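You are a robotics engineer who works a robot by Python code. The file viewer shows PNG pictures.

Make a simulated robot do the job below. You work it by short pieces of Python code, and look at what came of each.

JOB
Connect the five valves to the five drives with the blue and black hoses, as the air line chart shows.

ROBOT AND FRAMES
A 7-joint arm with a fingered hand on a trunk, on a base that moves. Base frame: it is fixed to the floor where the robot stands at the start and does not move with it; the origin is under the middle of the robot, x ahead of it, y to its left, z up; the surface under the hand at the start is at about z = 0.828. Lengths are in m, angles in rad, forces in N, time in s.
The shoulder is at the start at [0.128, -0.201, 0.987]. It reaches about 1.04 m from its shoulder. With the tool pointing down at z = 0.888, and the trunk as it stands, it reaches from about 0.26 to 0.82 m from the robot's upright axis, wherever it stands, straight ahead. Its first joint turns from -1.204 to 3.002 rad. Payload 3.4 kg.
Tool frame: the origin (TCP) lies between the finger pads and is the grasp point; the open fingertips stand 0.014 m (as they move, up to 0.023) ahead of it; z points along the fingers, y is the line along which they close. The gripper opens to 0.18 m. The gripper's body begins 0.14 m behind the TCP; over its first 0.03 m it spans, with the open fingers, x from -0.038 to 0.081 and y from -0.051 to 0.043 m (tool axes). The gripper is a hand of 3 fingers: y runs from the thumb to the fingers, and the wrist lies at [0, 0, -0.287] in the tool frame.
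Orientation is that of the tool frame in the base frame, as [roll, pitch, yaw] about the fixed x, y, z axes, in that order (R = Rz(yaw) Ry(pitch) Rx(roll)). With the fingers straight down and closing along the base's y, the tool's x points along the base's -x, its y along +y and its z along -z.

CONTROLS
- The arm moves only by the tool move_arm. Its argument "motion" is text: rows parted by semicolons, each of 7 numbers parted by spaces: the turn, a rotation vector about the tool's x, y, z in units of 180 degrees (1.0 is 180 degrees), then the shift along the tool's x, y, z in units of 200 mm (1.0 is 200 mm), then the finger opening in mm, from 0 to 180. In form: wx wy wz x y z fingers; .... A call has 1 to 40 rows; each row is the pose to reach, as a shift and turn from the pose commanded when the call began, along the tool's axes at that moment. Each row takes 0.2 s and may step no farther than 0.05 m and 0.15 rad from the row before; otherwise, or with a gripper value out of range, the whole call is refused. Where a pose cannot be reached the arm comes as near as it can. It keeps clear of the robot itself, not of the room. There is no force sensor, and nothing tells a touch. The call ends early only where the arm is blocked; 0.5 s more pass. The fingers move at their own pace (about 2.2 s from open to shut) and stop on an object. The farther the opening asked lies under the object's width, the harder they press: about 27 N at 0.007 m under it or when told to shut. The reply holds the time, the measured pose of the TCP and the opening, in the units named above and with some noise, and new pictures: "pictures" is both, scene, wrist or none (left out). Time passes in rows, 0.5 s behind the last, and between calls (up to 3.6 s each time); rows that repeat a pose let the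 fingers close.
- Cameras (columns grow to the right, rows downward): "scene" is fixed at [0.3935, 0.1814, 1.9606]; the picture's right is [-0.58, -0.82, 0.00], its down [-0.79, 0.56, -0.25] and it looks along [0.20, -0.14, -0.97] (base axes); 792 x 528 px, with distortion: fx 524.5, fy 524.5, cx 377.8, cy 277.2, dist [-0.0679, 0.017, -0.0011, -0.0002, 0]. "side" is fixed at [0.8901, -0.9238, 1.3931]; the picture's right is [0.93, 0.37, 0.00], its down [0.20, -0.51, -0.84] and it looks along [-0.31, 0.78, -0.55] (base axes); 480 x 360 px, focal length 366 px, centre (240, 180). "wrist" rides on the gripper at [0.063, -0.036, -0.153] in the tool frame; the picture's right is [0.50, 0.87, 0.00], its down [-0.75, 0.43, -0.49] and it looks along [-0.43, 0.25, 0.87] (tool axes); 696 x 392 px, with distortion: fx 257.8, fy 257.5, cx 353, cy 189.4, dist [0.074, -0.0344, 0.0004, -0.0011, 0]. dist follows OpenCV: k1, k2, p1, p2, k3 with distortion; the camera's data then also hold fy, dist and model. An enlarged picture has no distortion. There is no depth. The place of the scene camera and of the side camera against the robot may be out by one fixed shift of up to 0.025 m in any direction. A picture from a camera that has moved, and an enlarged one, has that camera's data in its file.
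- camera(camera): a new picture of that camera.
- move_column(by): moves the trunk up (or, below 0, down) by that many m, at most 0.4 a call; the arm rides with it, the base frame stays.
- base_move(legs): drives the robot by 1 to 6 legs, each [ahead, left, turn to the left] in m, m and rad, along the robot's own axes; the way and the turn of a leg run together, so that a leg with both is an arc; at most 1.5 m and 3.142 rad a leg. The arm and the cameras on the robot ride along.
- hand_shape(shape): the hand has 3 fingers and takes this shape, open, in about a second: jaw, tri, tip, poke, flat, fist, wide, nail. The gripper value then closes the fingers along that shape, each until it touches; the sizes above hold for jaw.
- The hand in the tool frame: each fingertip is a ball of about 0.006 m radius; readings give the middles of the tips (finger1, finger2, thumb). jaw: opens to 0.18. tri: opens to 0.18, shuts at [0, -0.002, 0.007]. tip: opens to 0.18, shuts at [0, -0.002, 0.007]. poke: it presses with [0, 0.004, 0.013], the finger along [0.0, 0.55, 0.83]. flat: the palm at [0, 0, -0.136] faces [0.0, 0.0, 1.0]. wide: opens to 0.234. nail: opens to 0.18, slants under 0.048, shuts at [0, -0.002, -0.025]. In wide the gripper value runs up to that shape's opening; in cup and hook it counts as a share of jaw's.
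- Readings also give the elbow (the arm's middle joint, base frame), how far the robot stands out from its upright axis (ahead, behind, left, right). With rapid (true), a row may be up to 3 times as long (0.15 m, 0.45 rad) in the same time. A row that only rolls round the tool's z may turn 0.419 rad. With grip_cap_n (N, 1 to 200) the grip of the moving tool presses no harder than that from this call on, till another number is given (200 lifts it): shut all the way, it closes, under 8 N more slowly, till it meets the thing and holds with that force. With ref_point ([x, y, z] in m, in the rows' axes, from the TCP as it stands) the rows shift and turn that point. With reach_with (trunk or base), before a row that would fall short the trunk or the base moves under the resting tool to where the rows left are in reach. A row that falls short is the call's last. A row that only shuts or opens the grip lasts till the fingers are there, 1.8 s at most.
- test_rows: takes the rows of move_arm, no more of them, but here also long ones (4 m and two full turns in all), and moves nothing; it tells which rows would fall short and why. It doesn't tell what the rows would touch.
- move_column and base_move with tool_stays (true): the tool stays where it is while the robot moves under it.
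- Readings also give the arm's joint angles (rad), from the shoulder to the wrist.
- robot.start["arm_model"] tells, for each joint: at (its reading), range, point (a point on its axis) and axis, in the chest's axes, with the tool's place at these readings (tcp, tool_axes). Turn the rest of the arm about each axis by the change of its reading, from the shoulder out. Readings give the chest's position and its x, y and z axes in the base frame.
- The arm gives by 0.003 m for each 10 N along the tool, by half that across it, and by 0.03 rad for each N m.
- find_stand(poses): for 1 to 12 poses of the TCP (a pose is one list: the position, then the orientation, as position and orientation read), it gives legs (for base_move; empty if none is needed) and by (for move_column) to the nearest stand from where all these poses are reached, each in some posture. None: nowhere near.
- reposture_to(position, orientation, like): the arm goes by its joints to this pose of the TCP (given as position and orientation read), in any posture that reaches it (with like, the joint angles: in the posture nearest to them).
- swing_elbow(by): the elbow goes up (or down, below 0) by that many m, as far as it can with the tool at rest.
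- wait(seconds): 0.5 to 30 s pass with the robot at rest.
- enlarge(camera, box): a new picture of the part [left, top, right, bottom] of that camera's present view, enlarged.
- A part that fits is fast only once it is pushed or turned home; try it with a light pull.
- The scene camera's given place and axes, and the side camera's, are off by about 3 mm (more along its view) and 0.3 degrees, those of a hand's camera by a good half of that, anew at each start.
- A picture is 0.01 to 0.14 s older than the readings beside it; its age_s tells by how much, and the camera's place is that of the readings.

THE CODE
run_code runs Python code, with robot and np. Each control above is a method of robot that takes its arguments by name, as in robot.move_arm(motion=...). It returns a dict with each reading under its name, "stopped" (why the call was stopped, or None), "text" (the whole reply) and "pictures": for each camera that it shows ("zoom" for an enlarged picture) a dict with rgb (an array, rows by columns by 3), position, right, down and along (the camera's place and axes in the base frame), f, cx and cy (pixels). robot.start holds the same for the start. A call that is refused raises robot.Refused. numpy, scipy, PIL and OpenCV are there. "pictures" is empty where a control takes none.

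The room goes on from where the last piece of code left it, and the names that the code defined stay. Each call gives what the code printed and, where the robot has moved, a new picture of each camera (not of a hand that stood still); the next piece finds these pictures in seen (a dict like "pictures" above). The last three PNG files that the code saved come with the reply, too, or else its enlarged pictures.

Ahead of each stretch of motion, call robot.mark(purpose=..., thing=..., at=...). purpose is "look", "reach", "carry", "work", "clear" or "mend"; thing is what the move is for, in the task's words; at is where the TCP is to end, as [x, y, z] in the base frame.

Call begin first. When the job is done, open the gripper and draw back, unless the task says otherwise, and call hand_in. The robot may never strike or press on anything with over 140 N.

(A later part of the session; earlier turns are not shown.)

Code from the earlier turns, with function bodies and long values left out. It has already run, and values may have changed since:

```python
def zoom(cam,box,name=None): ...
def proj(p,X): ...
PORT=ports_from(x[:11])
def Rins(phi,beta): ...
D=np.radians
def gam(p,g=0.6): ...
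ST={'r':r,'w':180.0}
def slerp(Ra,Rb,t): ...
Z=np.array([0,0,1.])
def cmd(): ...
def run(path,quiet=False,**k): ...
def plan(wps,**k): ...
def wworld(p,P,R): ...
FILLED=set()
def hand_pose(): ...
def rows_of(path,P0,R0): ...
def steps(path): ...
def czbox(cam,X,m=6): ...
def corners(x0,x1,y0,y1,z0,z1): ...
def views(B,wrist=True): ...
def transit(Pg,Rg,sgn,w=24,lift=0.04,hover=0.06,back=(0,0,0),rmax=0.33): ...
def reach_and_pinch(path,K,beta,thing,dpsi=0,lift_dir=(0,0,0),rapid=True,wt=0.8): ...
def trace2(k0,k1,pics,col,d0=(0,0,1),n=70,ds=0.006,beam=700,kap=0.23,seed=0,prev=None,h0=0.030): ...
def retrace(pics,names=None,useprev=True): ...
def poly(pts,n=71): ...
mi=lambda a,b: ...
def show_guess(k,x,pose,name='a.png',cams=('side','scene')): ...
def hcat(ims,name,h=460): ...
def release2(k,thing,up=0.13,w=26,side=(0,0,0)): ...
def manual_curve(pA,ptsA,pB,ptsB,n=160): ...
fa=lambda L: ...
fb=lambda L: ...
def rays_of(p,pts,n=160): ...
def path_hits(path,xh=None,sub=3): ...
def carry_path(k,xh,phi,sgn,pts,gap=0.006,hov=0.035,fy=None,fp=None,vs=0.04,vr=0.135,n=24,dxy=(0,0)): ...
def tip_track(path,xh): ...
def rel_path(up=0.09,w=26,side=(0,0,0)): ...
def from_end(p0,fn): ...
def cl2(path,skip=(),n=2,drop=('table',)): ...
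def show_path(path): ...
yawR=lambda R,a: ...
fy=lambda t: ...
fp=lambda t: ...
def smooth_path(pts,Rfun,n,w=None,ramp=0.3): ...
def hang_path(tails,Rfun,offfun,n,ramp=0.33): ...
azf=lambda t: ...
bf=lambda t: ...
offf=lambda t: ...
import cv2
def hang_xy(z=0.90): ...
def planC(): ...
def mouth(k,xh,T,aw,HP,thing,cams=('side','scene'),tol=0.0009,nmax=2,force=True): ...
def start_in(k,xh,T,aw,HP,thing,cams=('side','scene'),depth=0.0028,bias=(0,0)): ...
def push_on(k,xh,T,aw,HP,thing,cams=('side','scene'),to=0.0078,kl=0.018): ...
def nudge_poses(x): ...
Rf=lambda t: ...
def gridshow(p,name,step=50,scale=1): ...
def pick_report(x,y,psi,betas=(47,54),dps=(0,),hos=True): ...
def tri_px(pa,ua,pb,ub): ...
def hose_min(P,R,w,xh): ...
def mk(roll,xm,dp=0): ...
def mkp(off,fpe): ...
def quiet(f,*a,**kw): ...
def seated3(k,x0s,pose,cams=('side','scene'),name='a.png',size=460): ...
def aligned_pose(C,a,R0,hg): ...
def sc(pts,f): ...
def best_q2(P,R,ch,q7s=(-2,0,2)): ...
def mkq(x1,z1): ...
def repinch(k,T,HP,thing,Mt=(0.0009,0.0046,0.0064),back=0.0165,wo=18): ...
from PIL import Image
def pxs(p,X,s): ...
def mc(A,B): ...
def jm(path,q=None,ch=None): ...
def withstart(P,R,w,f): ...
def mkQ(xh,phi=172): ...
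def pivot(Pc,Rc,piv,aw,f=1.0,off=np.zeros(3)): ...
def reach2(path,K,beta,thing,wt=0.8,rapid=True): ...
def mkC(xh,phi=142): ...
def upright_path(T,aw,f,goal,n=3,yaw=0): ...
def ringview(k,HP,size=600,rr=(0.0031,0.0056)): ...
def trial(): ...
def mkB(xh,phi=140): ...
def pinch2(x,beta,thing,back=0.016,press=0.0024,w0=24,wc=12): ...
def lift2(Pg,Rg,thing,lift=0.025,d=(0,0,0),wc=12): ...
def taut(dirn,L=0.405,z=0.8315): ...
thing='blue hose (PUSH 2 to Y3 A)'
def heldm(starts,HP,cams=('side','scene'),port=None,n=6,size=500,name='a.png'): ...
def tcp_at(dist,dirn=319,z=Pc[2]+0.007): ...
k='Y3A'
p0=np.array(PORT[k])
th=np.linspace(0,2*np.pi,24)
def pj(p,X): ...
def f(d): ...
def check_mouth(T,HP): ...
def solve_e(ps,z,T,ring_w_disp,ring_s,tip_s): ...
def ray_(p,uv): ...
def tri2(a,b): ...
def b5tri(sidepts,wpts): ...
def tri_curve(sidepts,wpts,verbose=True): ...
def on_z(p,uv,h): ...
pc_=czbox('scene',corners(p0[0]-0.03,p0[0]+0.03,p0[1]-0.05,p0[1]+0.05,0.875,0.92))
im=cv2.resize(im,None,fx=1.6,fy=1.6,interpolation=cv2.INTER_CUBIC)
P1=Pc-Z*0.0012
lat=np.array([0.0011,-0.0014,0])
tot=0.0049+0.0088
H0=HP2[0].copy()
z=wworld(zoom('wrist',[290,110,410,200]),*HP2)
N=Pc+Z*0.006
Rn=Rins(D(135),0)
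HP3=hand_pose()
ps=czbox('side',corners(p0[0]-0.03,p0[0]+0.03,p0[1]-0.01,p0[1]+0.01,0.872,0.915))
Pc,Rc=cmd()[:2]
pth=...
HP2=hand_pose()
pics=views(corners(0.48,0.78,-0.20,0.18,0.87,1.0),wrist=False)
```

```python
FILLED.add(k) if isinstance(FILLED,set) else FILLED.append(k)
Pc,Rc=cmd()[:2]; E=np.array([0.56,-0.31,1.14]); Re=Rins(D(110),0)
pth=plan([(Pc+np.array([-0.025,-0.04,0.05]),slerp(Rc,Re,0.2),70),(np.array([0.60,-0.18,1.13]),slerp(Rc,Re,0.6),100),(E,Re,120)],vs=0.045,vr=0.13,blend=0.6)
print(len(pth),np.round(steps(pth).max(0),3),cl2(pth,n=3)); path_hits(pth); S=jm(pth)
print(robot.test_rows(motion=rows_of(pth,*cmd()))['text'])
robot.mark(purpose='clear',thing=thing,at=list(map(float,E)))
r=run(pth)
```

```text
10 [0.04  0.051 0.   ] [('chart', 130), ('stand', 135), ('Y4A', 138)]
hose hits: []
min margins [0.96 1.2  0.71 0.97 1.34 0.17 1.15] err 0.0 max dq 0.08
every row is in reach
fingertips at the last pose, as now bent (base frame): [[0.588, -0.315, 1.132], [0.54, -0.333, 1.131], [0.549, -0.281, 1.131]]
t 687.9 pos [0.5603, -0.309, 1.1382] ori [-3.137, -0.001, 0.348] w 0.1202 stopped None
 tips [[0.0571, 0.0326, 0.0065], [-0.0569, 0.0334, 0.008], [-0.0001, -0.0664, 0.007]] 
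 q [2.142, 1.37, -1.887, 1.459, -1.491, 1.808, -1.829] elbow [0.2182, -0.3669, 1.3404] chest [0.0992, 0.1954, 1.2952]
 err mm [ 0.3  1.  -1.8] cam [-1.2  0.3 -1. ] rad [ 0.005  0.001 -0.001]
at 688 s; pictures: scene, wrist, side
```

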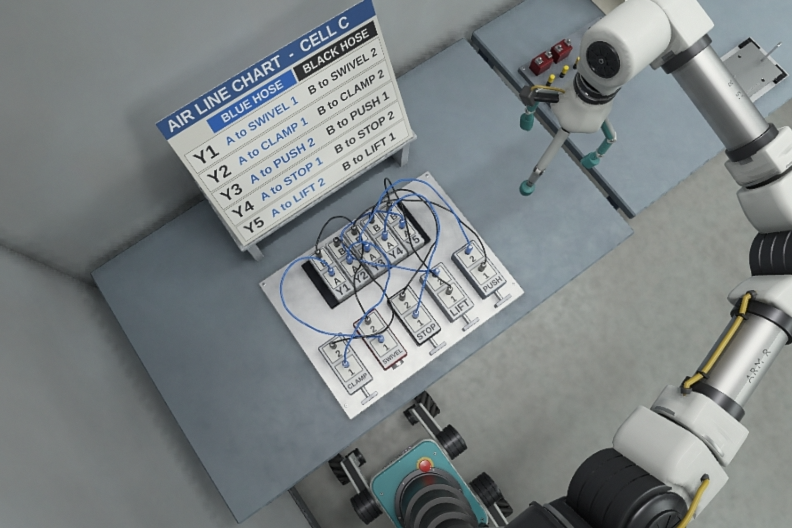

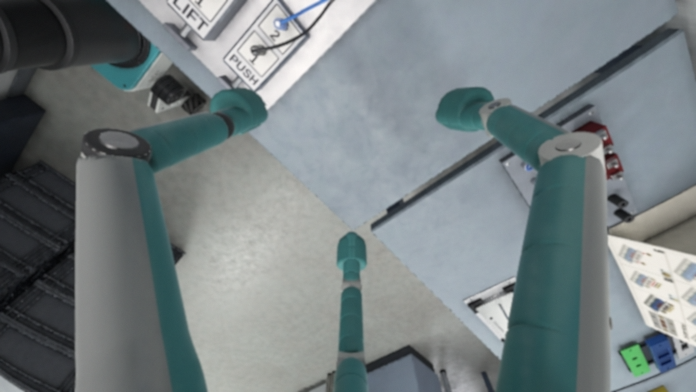

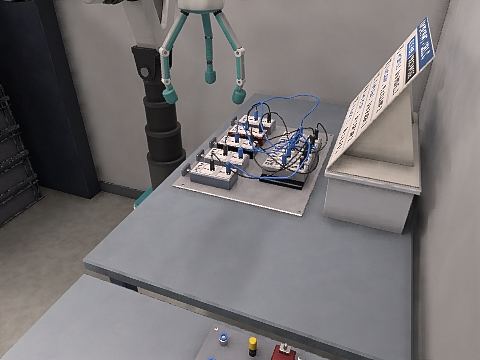

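```python
names=['Y%d%s'%(i,s_) for s_ in 'AB' for i in range(1,6)]+[d_+n_ for n_ in '12' for d_ in ('CLAMP','SWIVEL','STOP','LIFT','PUSH')]
def sheet(cam,name,half=0.024):
    tiles=[]
    for kk in names:
        X=np.array(PORT[kk])+Z*0.012; p=czbox(cam,corners(X[0]-0.03,X[0]+0.03,X[1]-0.02,X[1]+0.02,X[2]-0.025,X[2]+0.025))
        c=proj(p,X[None])[0]; s_=p['f']/((X-p['position'])@p['along']); h=half*s_; sc_=150/h
        M=np.array([[sc_,0,150-c[0]*sc_],[0,sc_,150-c[1]*sc_]]); im=cv2.warpAffine(np.ascontiguousarray(gam(p,0.65)),M,(300,300),flags=cv2.INTER_CUBIC)
        for h_,rr_ in ((0.024,0.0064),(0.0,0.0064)):
            for u in proj(p,np.array(PORT[kk])+Z*h_+np.c_[np.cos(th),np.sin(th),0*th]*rr_)[::2]:
                v=M@np.r_[u,1]; cv2.circle(im,(int(round(v[0])),int(round(v[1]))),1,(255,60,0),-1)
        cv2.putText(im,kk,(4,18),0,0.6,(255,255,0),2); tiles.append(im)
    Image.fromarray(np.vstack([np.hstack(tiles[i*5:i*5+5]) for i in range(4)])).save(name)
sheet('side','a.png'); sheet('scene','b.png')
p=czbox('scene',corners(0.47,0.78,-0.2,0.2,0.87,0.97)); Image.fromarray(gam(p,0.8)).resize((p['rgb'].shape[1]*2,p['rgb'].shape[0]*2),Image.BICUBIC).save('c.png')
```

```text
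at 688 s; pictures: a.png, b.png, c.png
```

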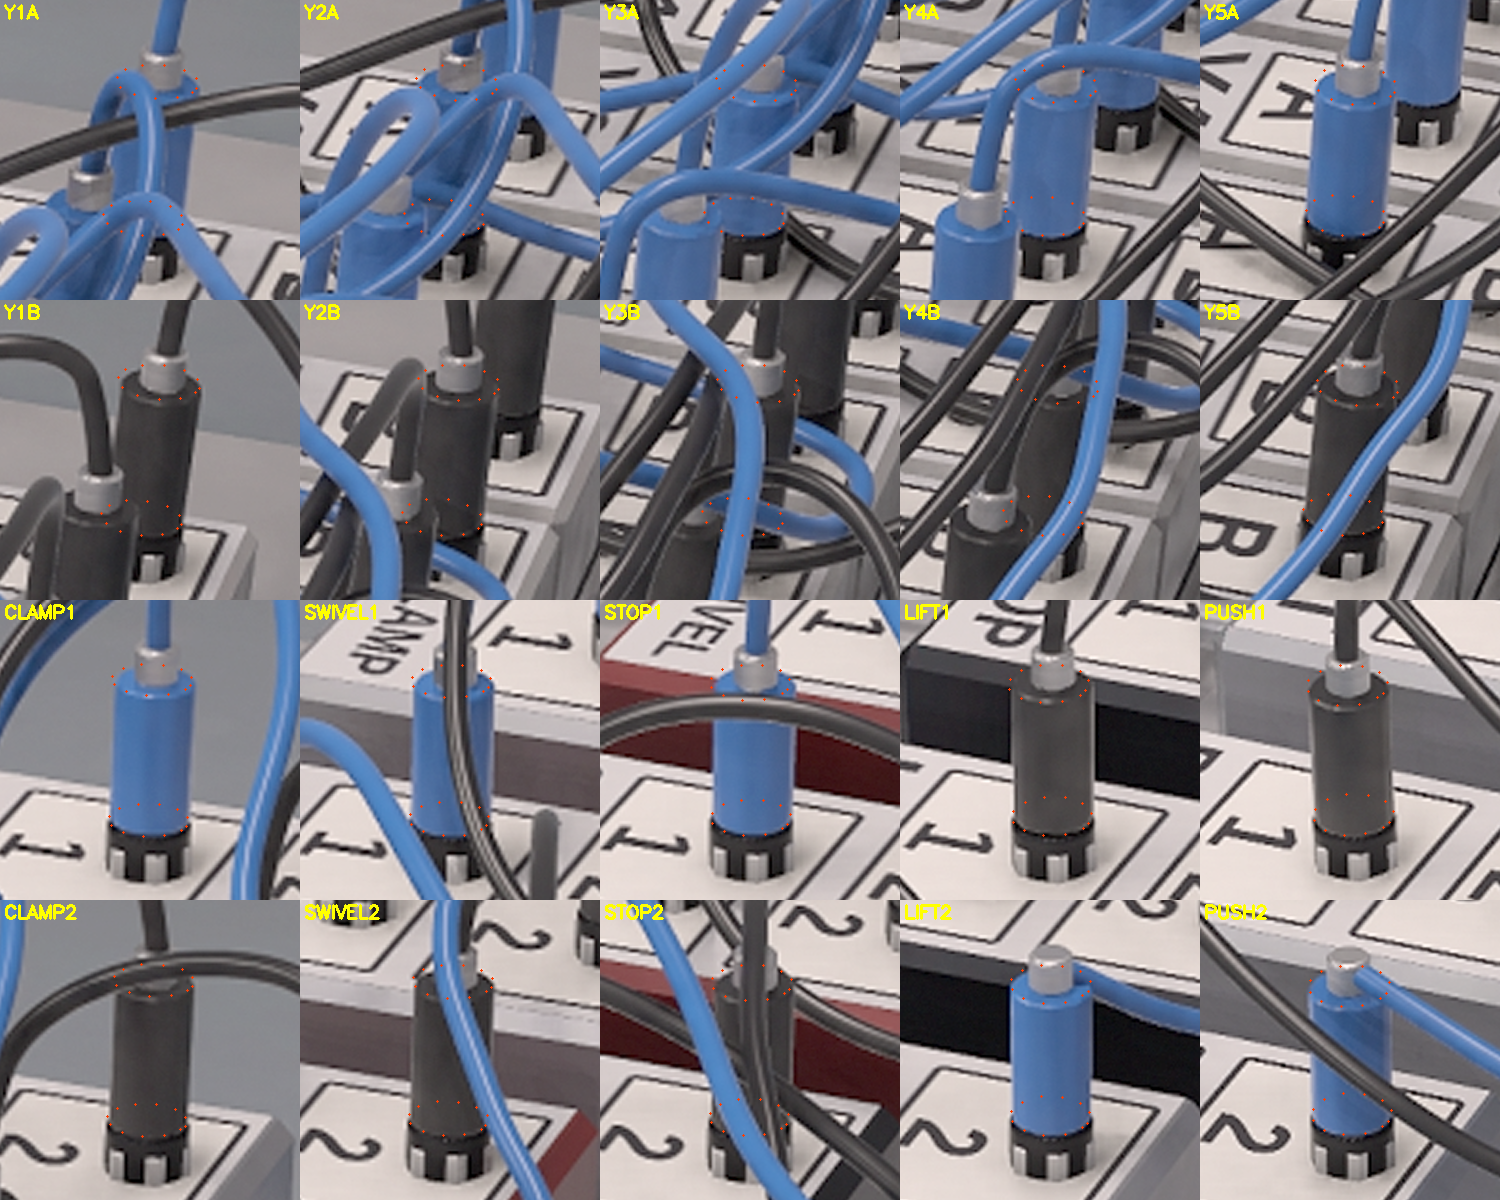

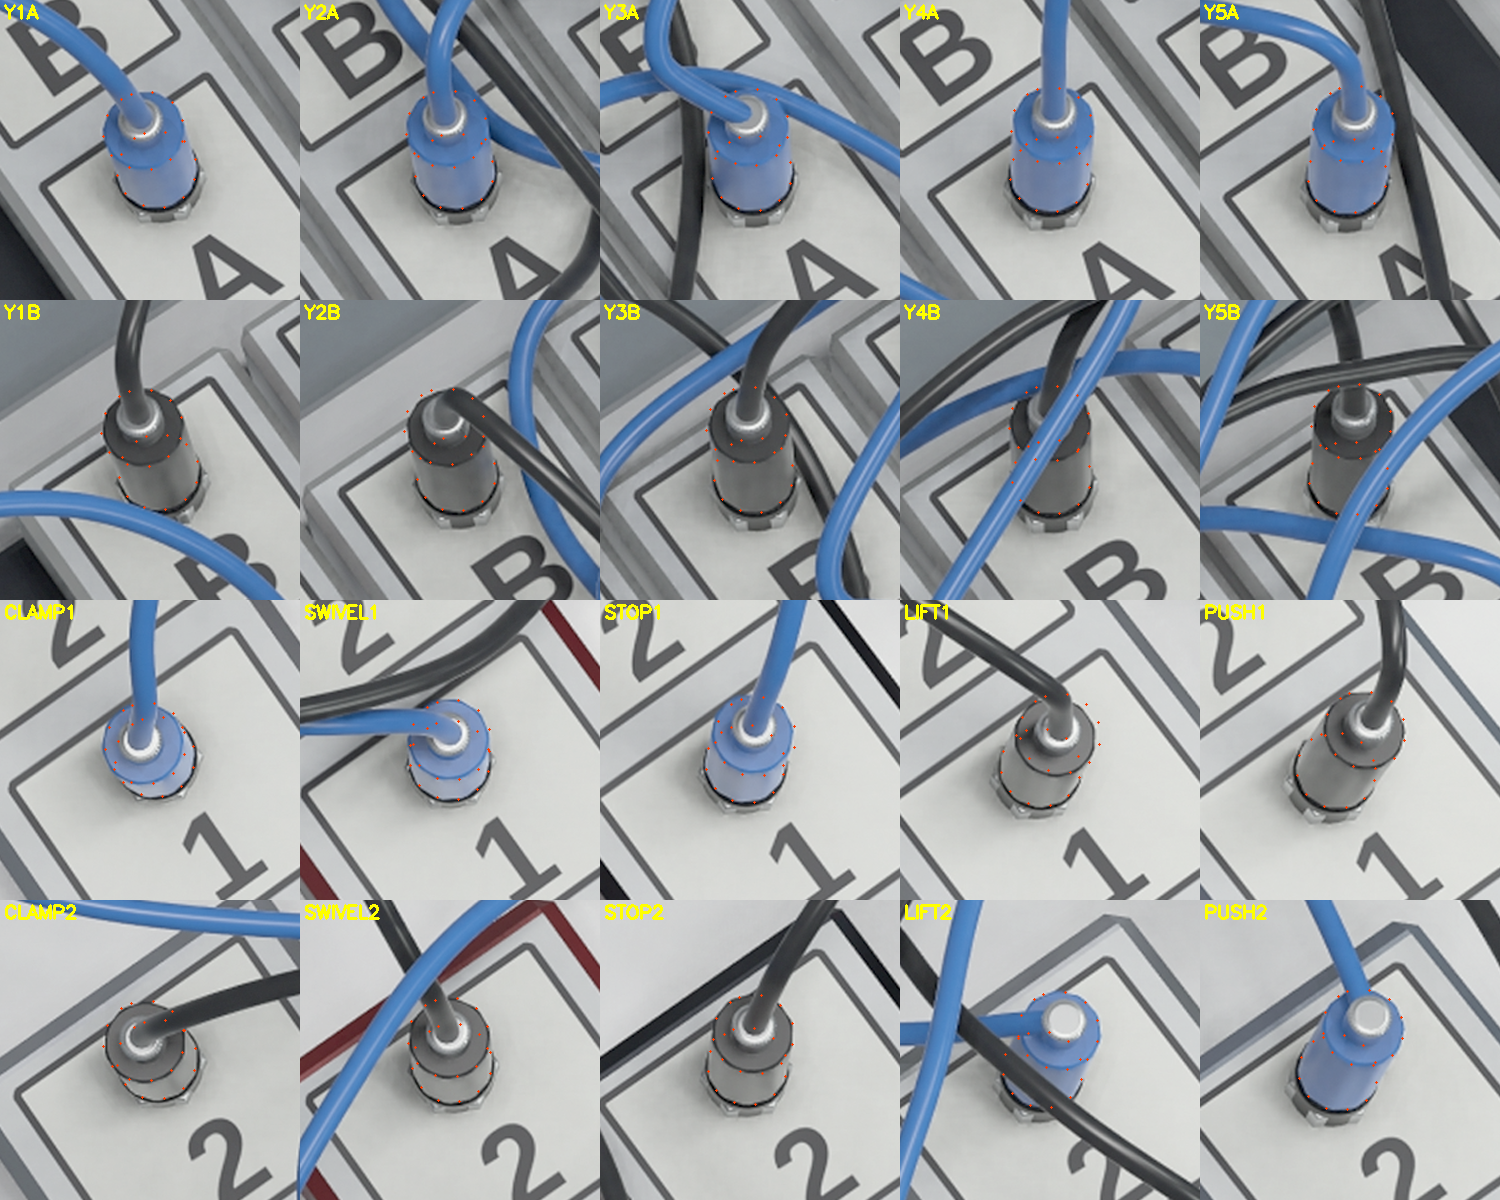

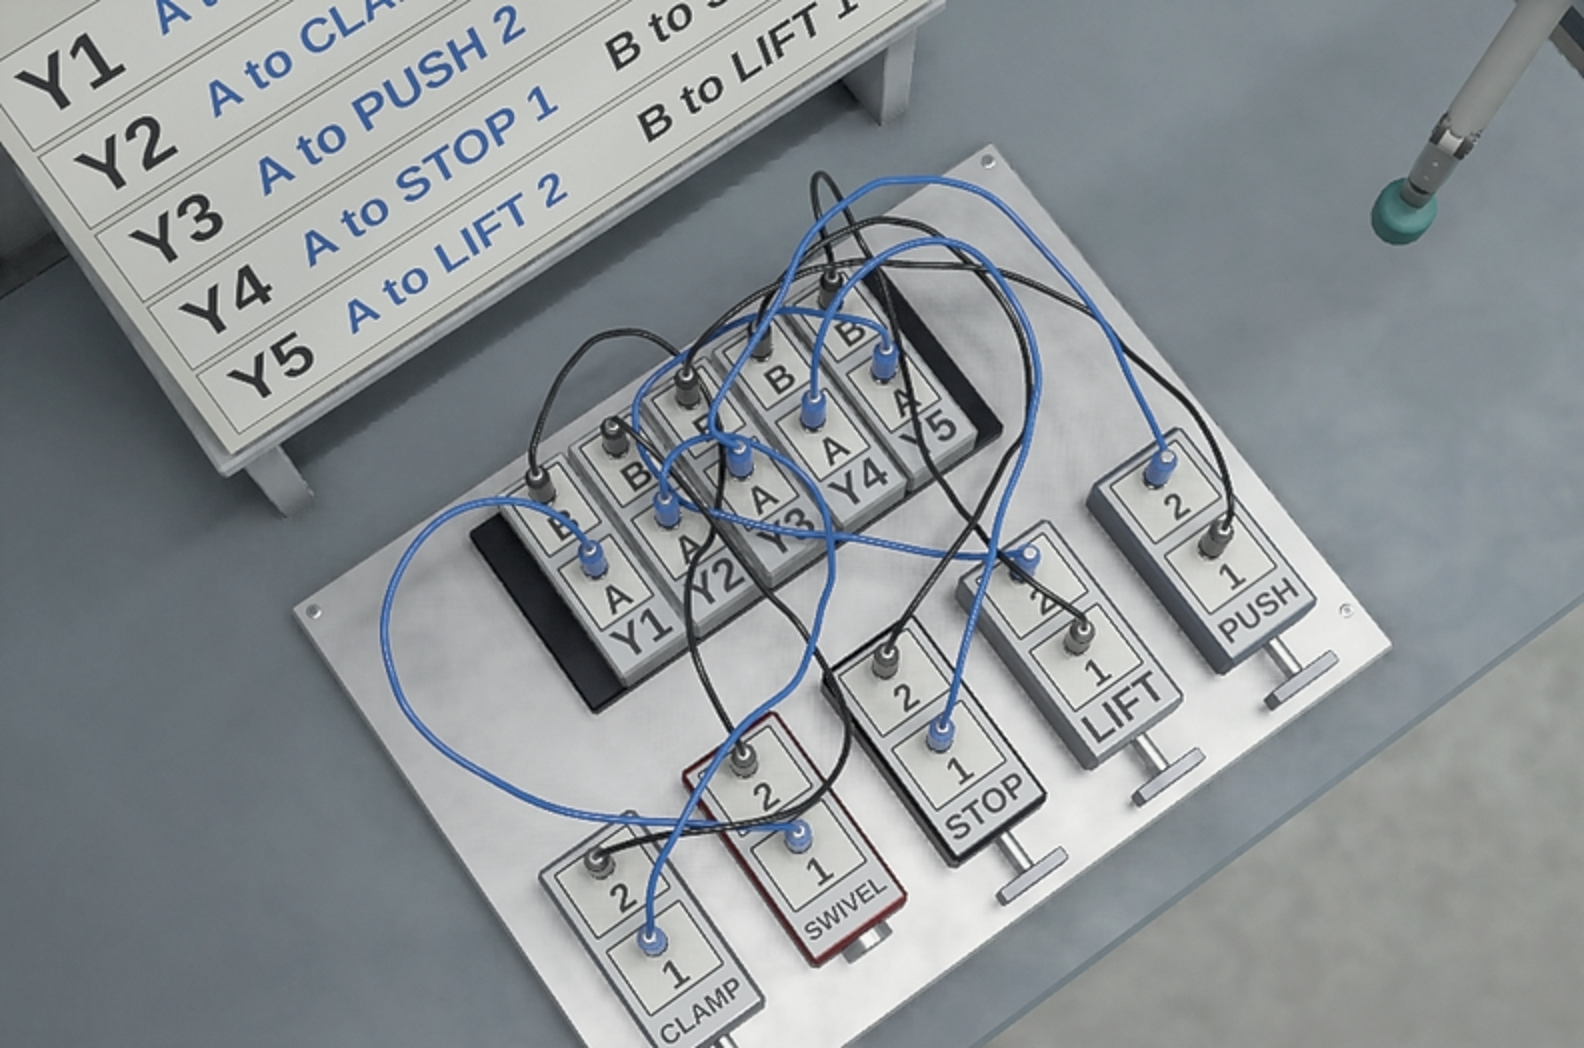

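```python
s0=robot.start['pictures']; 
a_=robot.camera(camera='scene')['pictures']['scene']['rgb']; b_=robot.camera(camera='side')['pictures']['side']['rgb']
Image.fromarray(np.hstack([s0['scene']['rgb'],a_])).save('a.png')
if 'side' in s0: Image.fromarray(np.hstack([s0['side']['rgb'],b_])).resize((1440,540),Image.BICUBIC).save('b.png')
z_=zoom('scene',[150,0,430,270]); Image.fromarray(z_['rgb']).save('c.png')
```

```text
at 688 s; pictures: a.png, b.png, c.png
```

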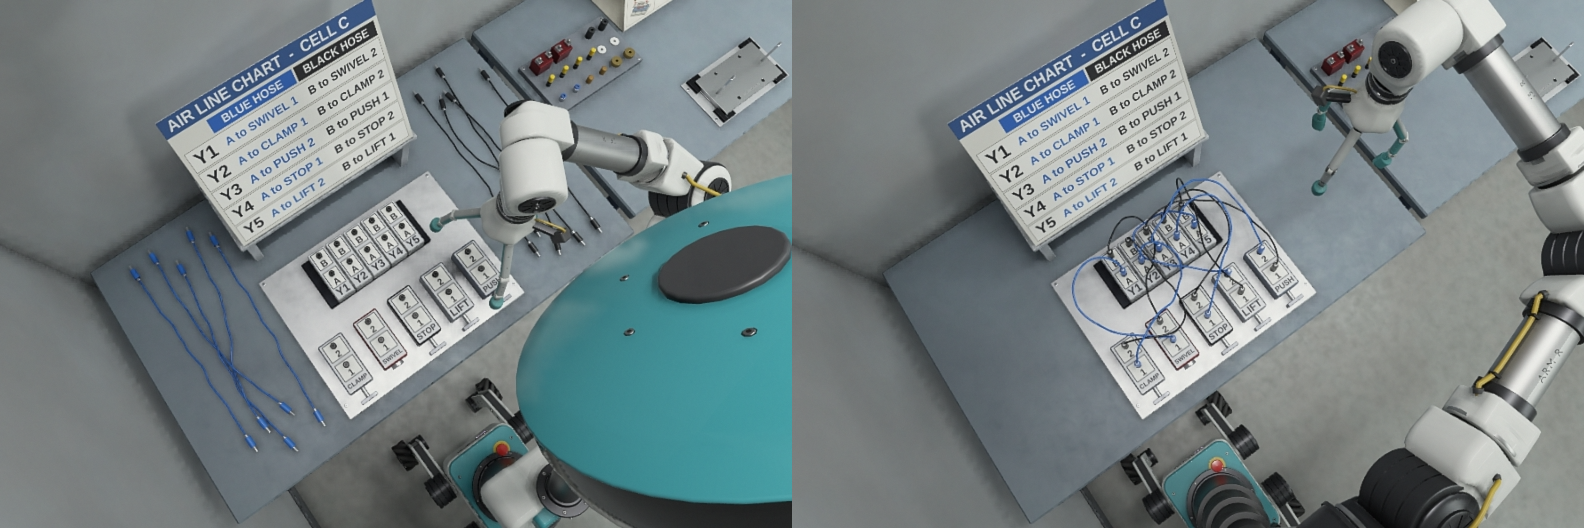

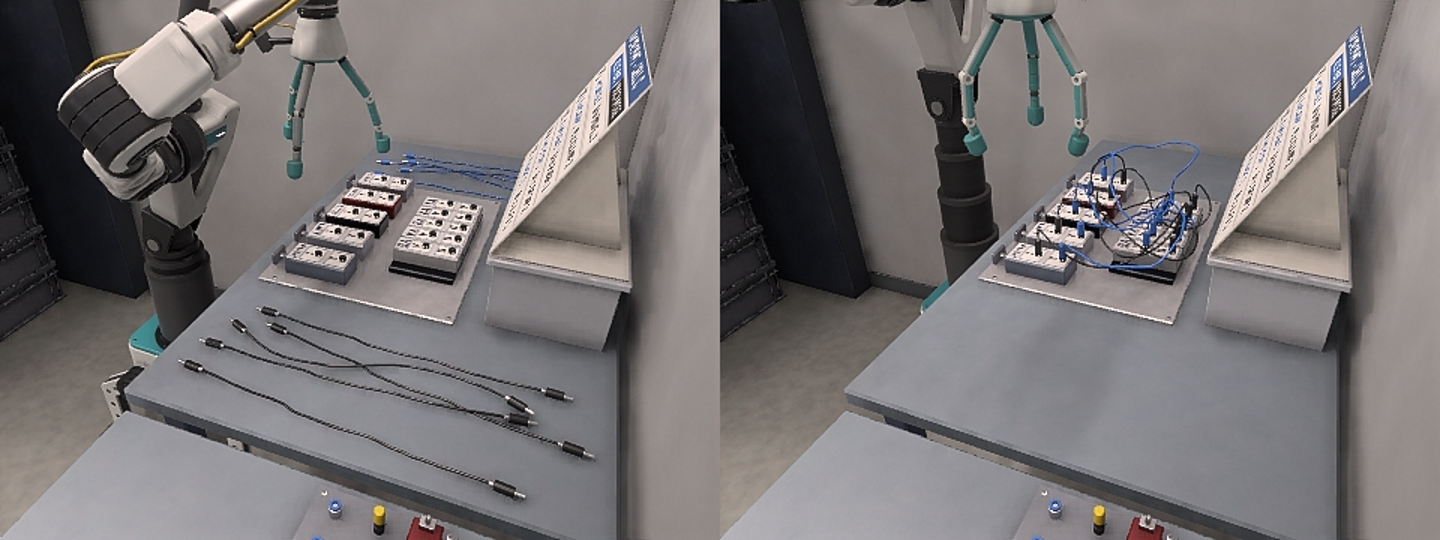

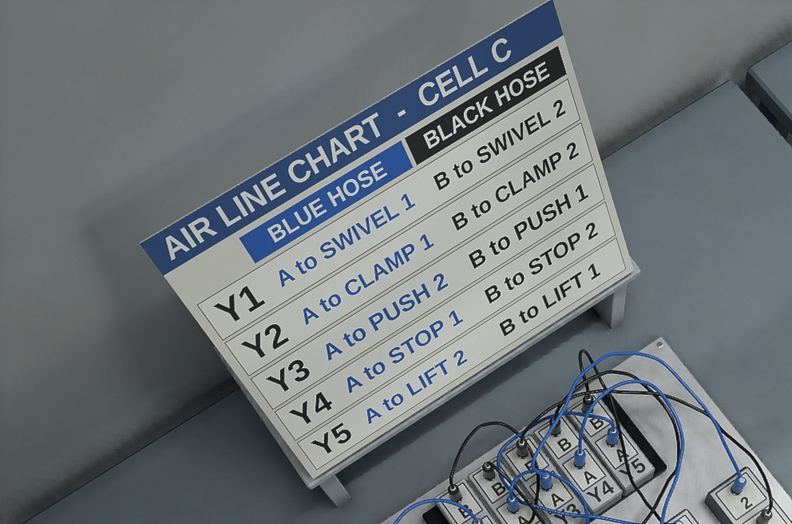

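Request:
hand_in()

```text
Handed in.
```

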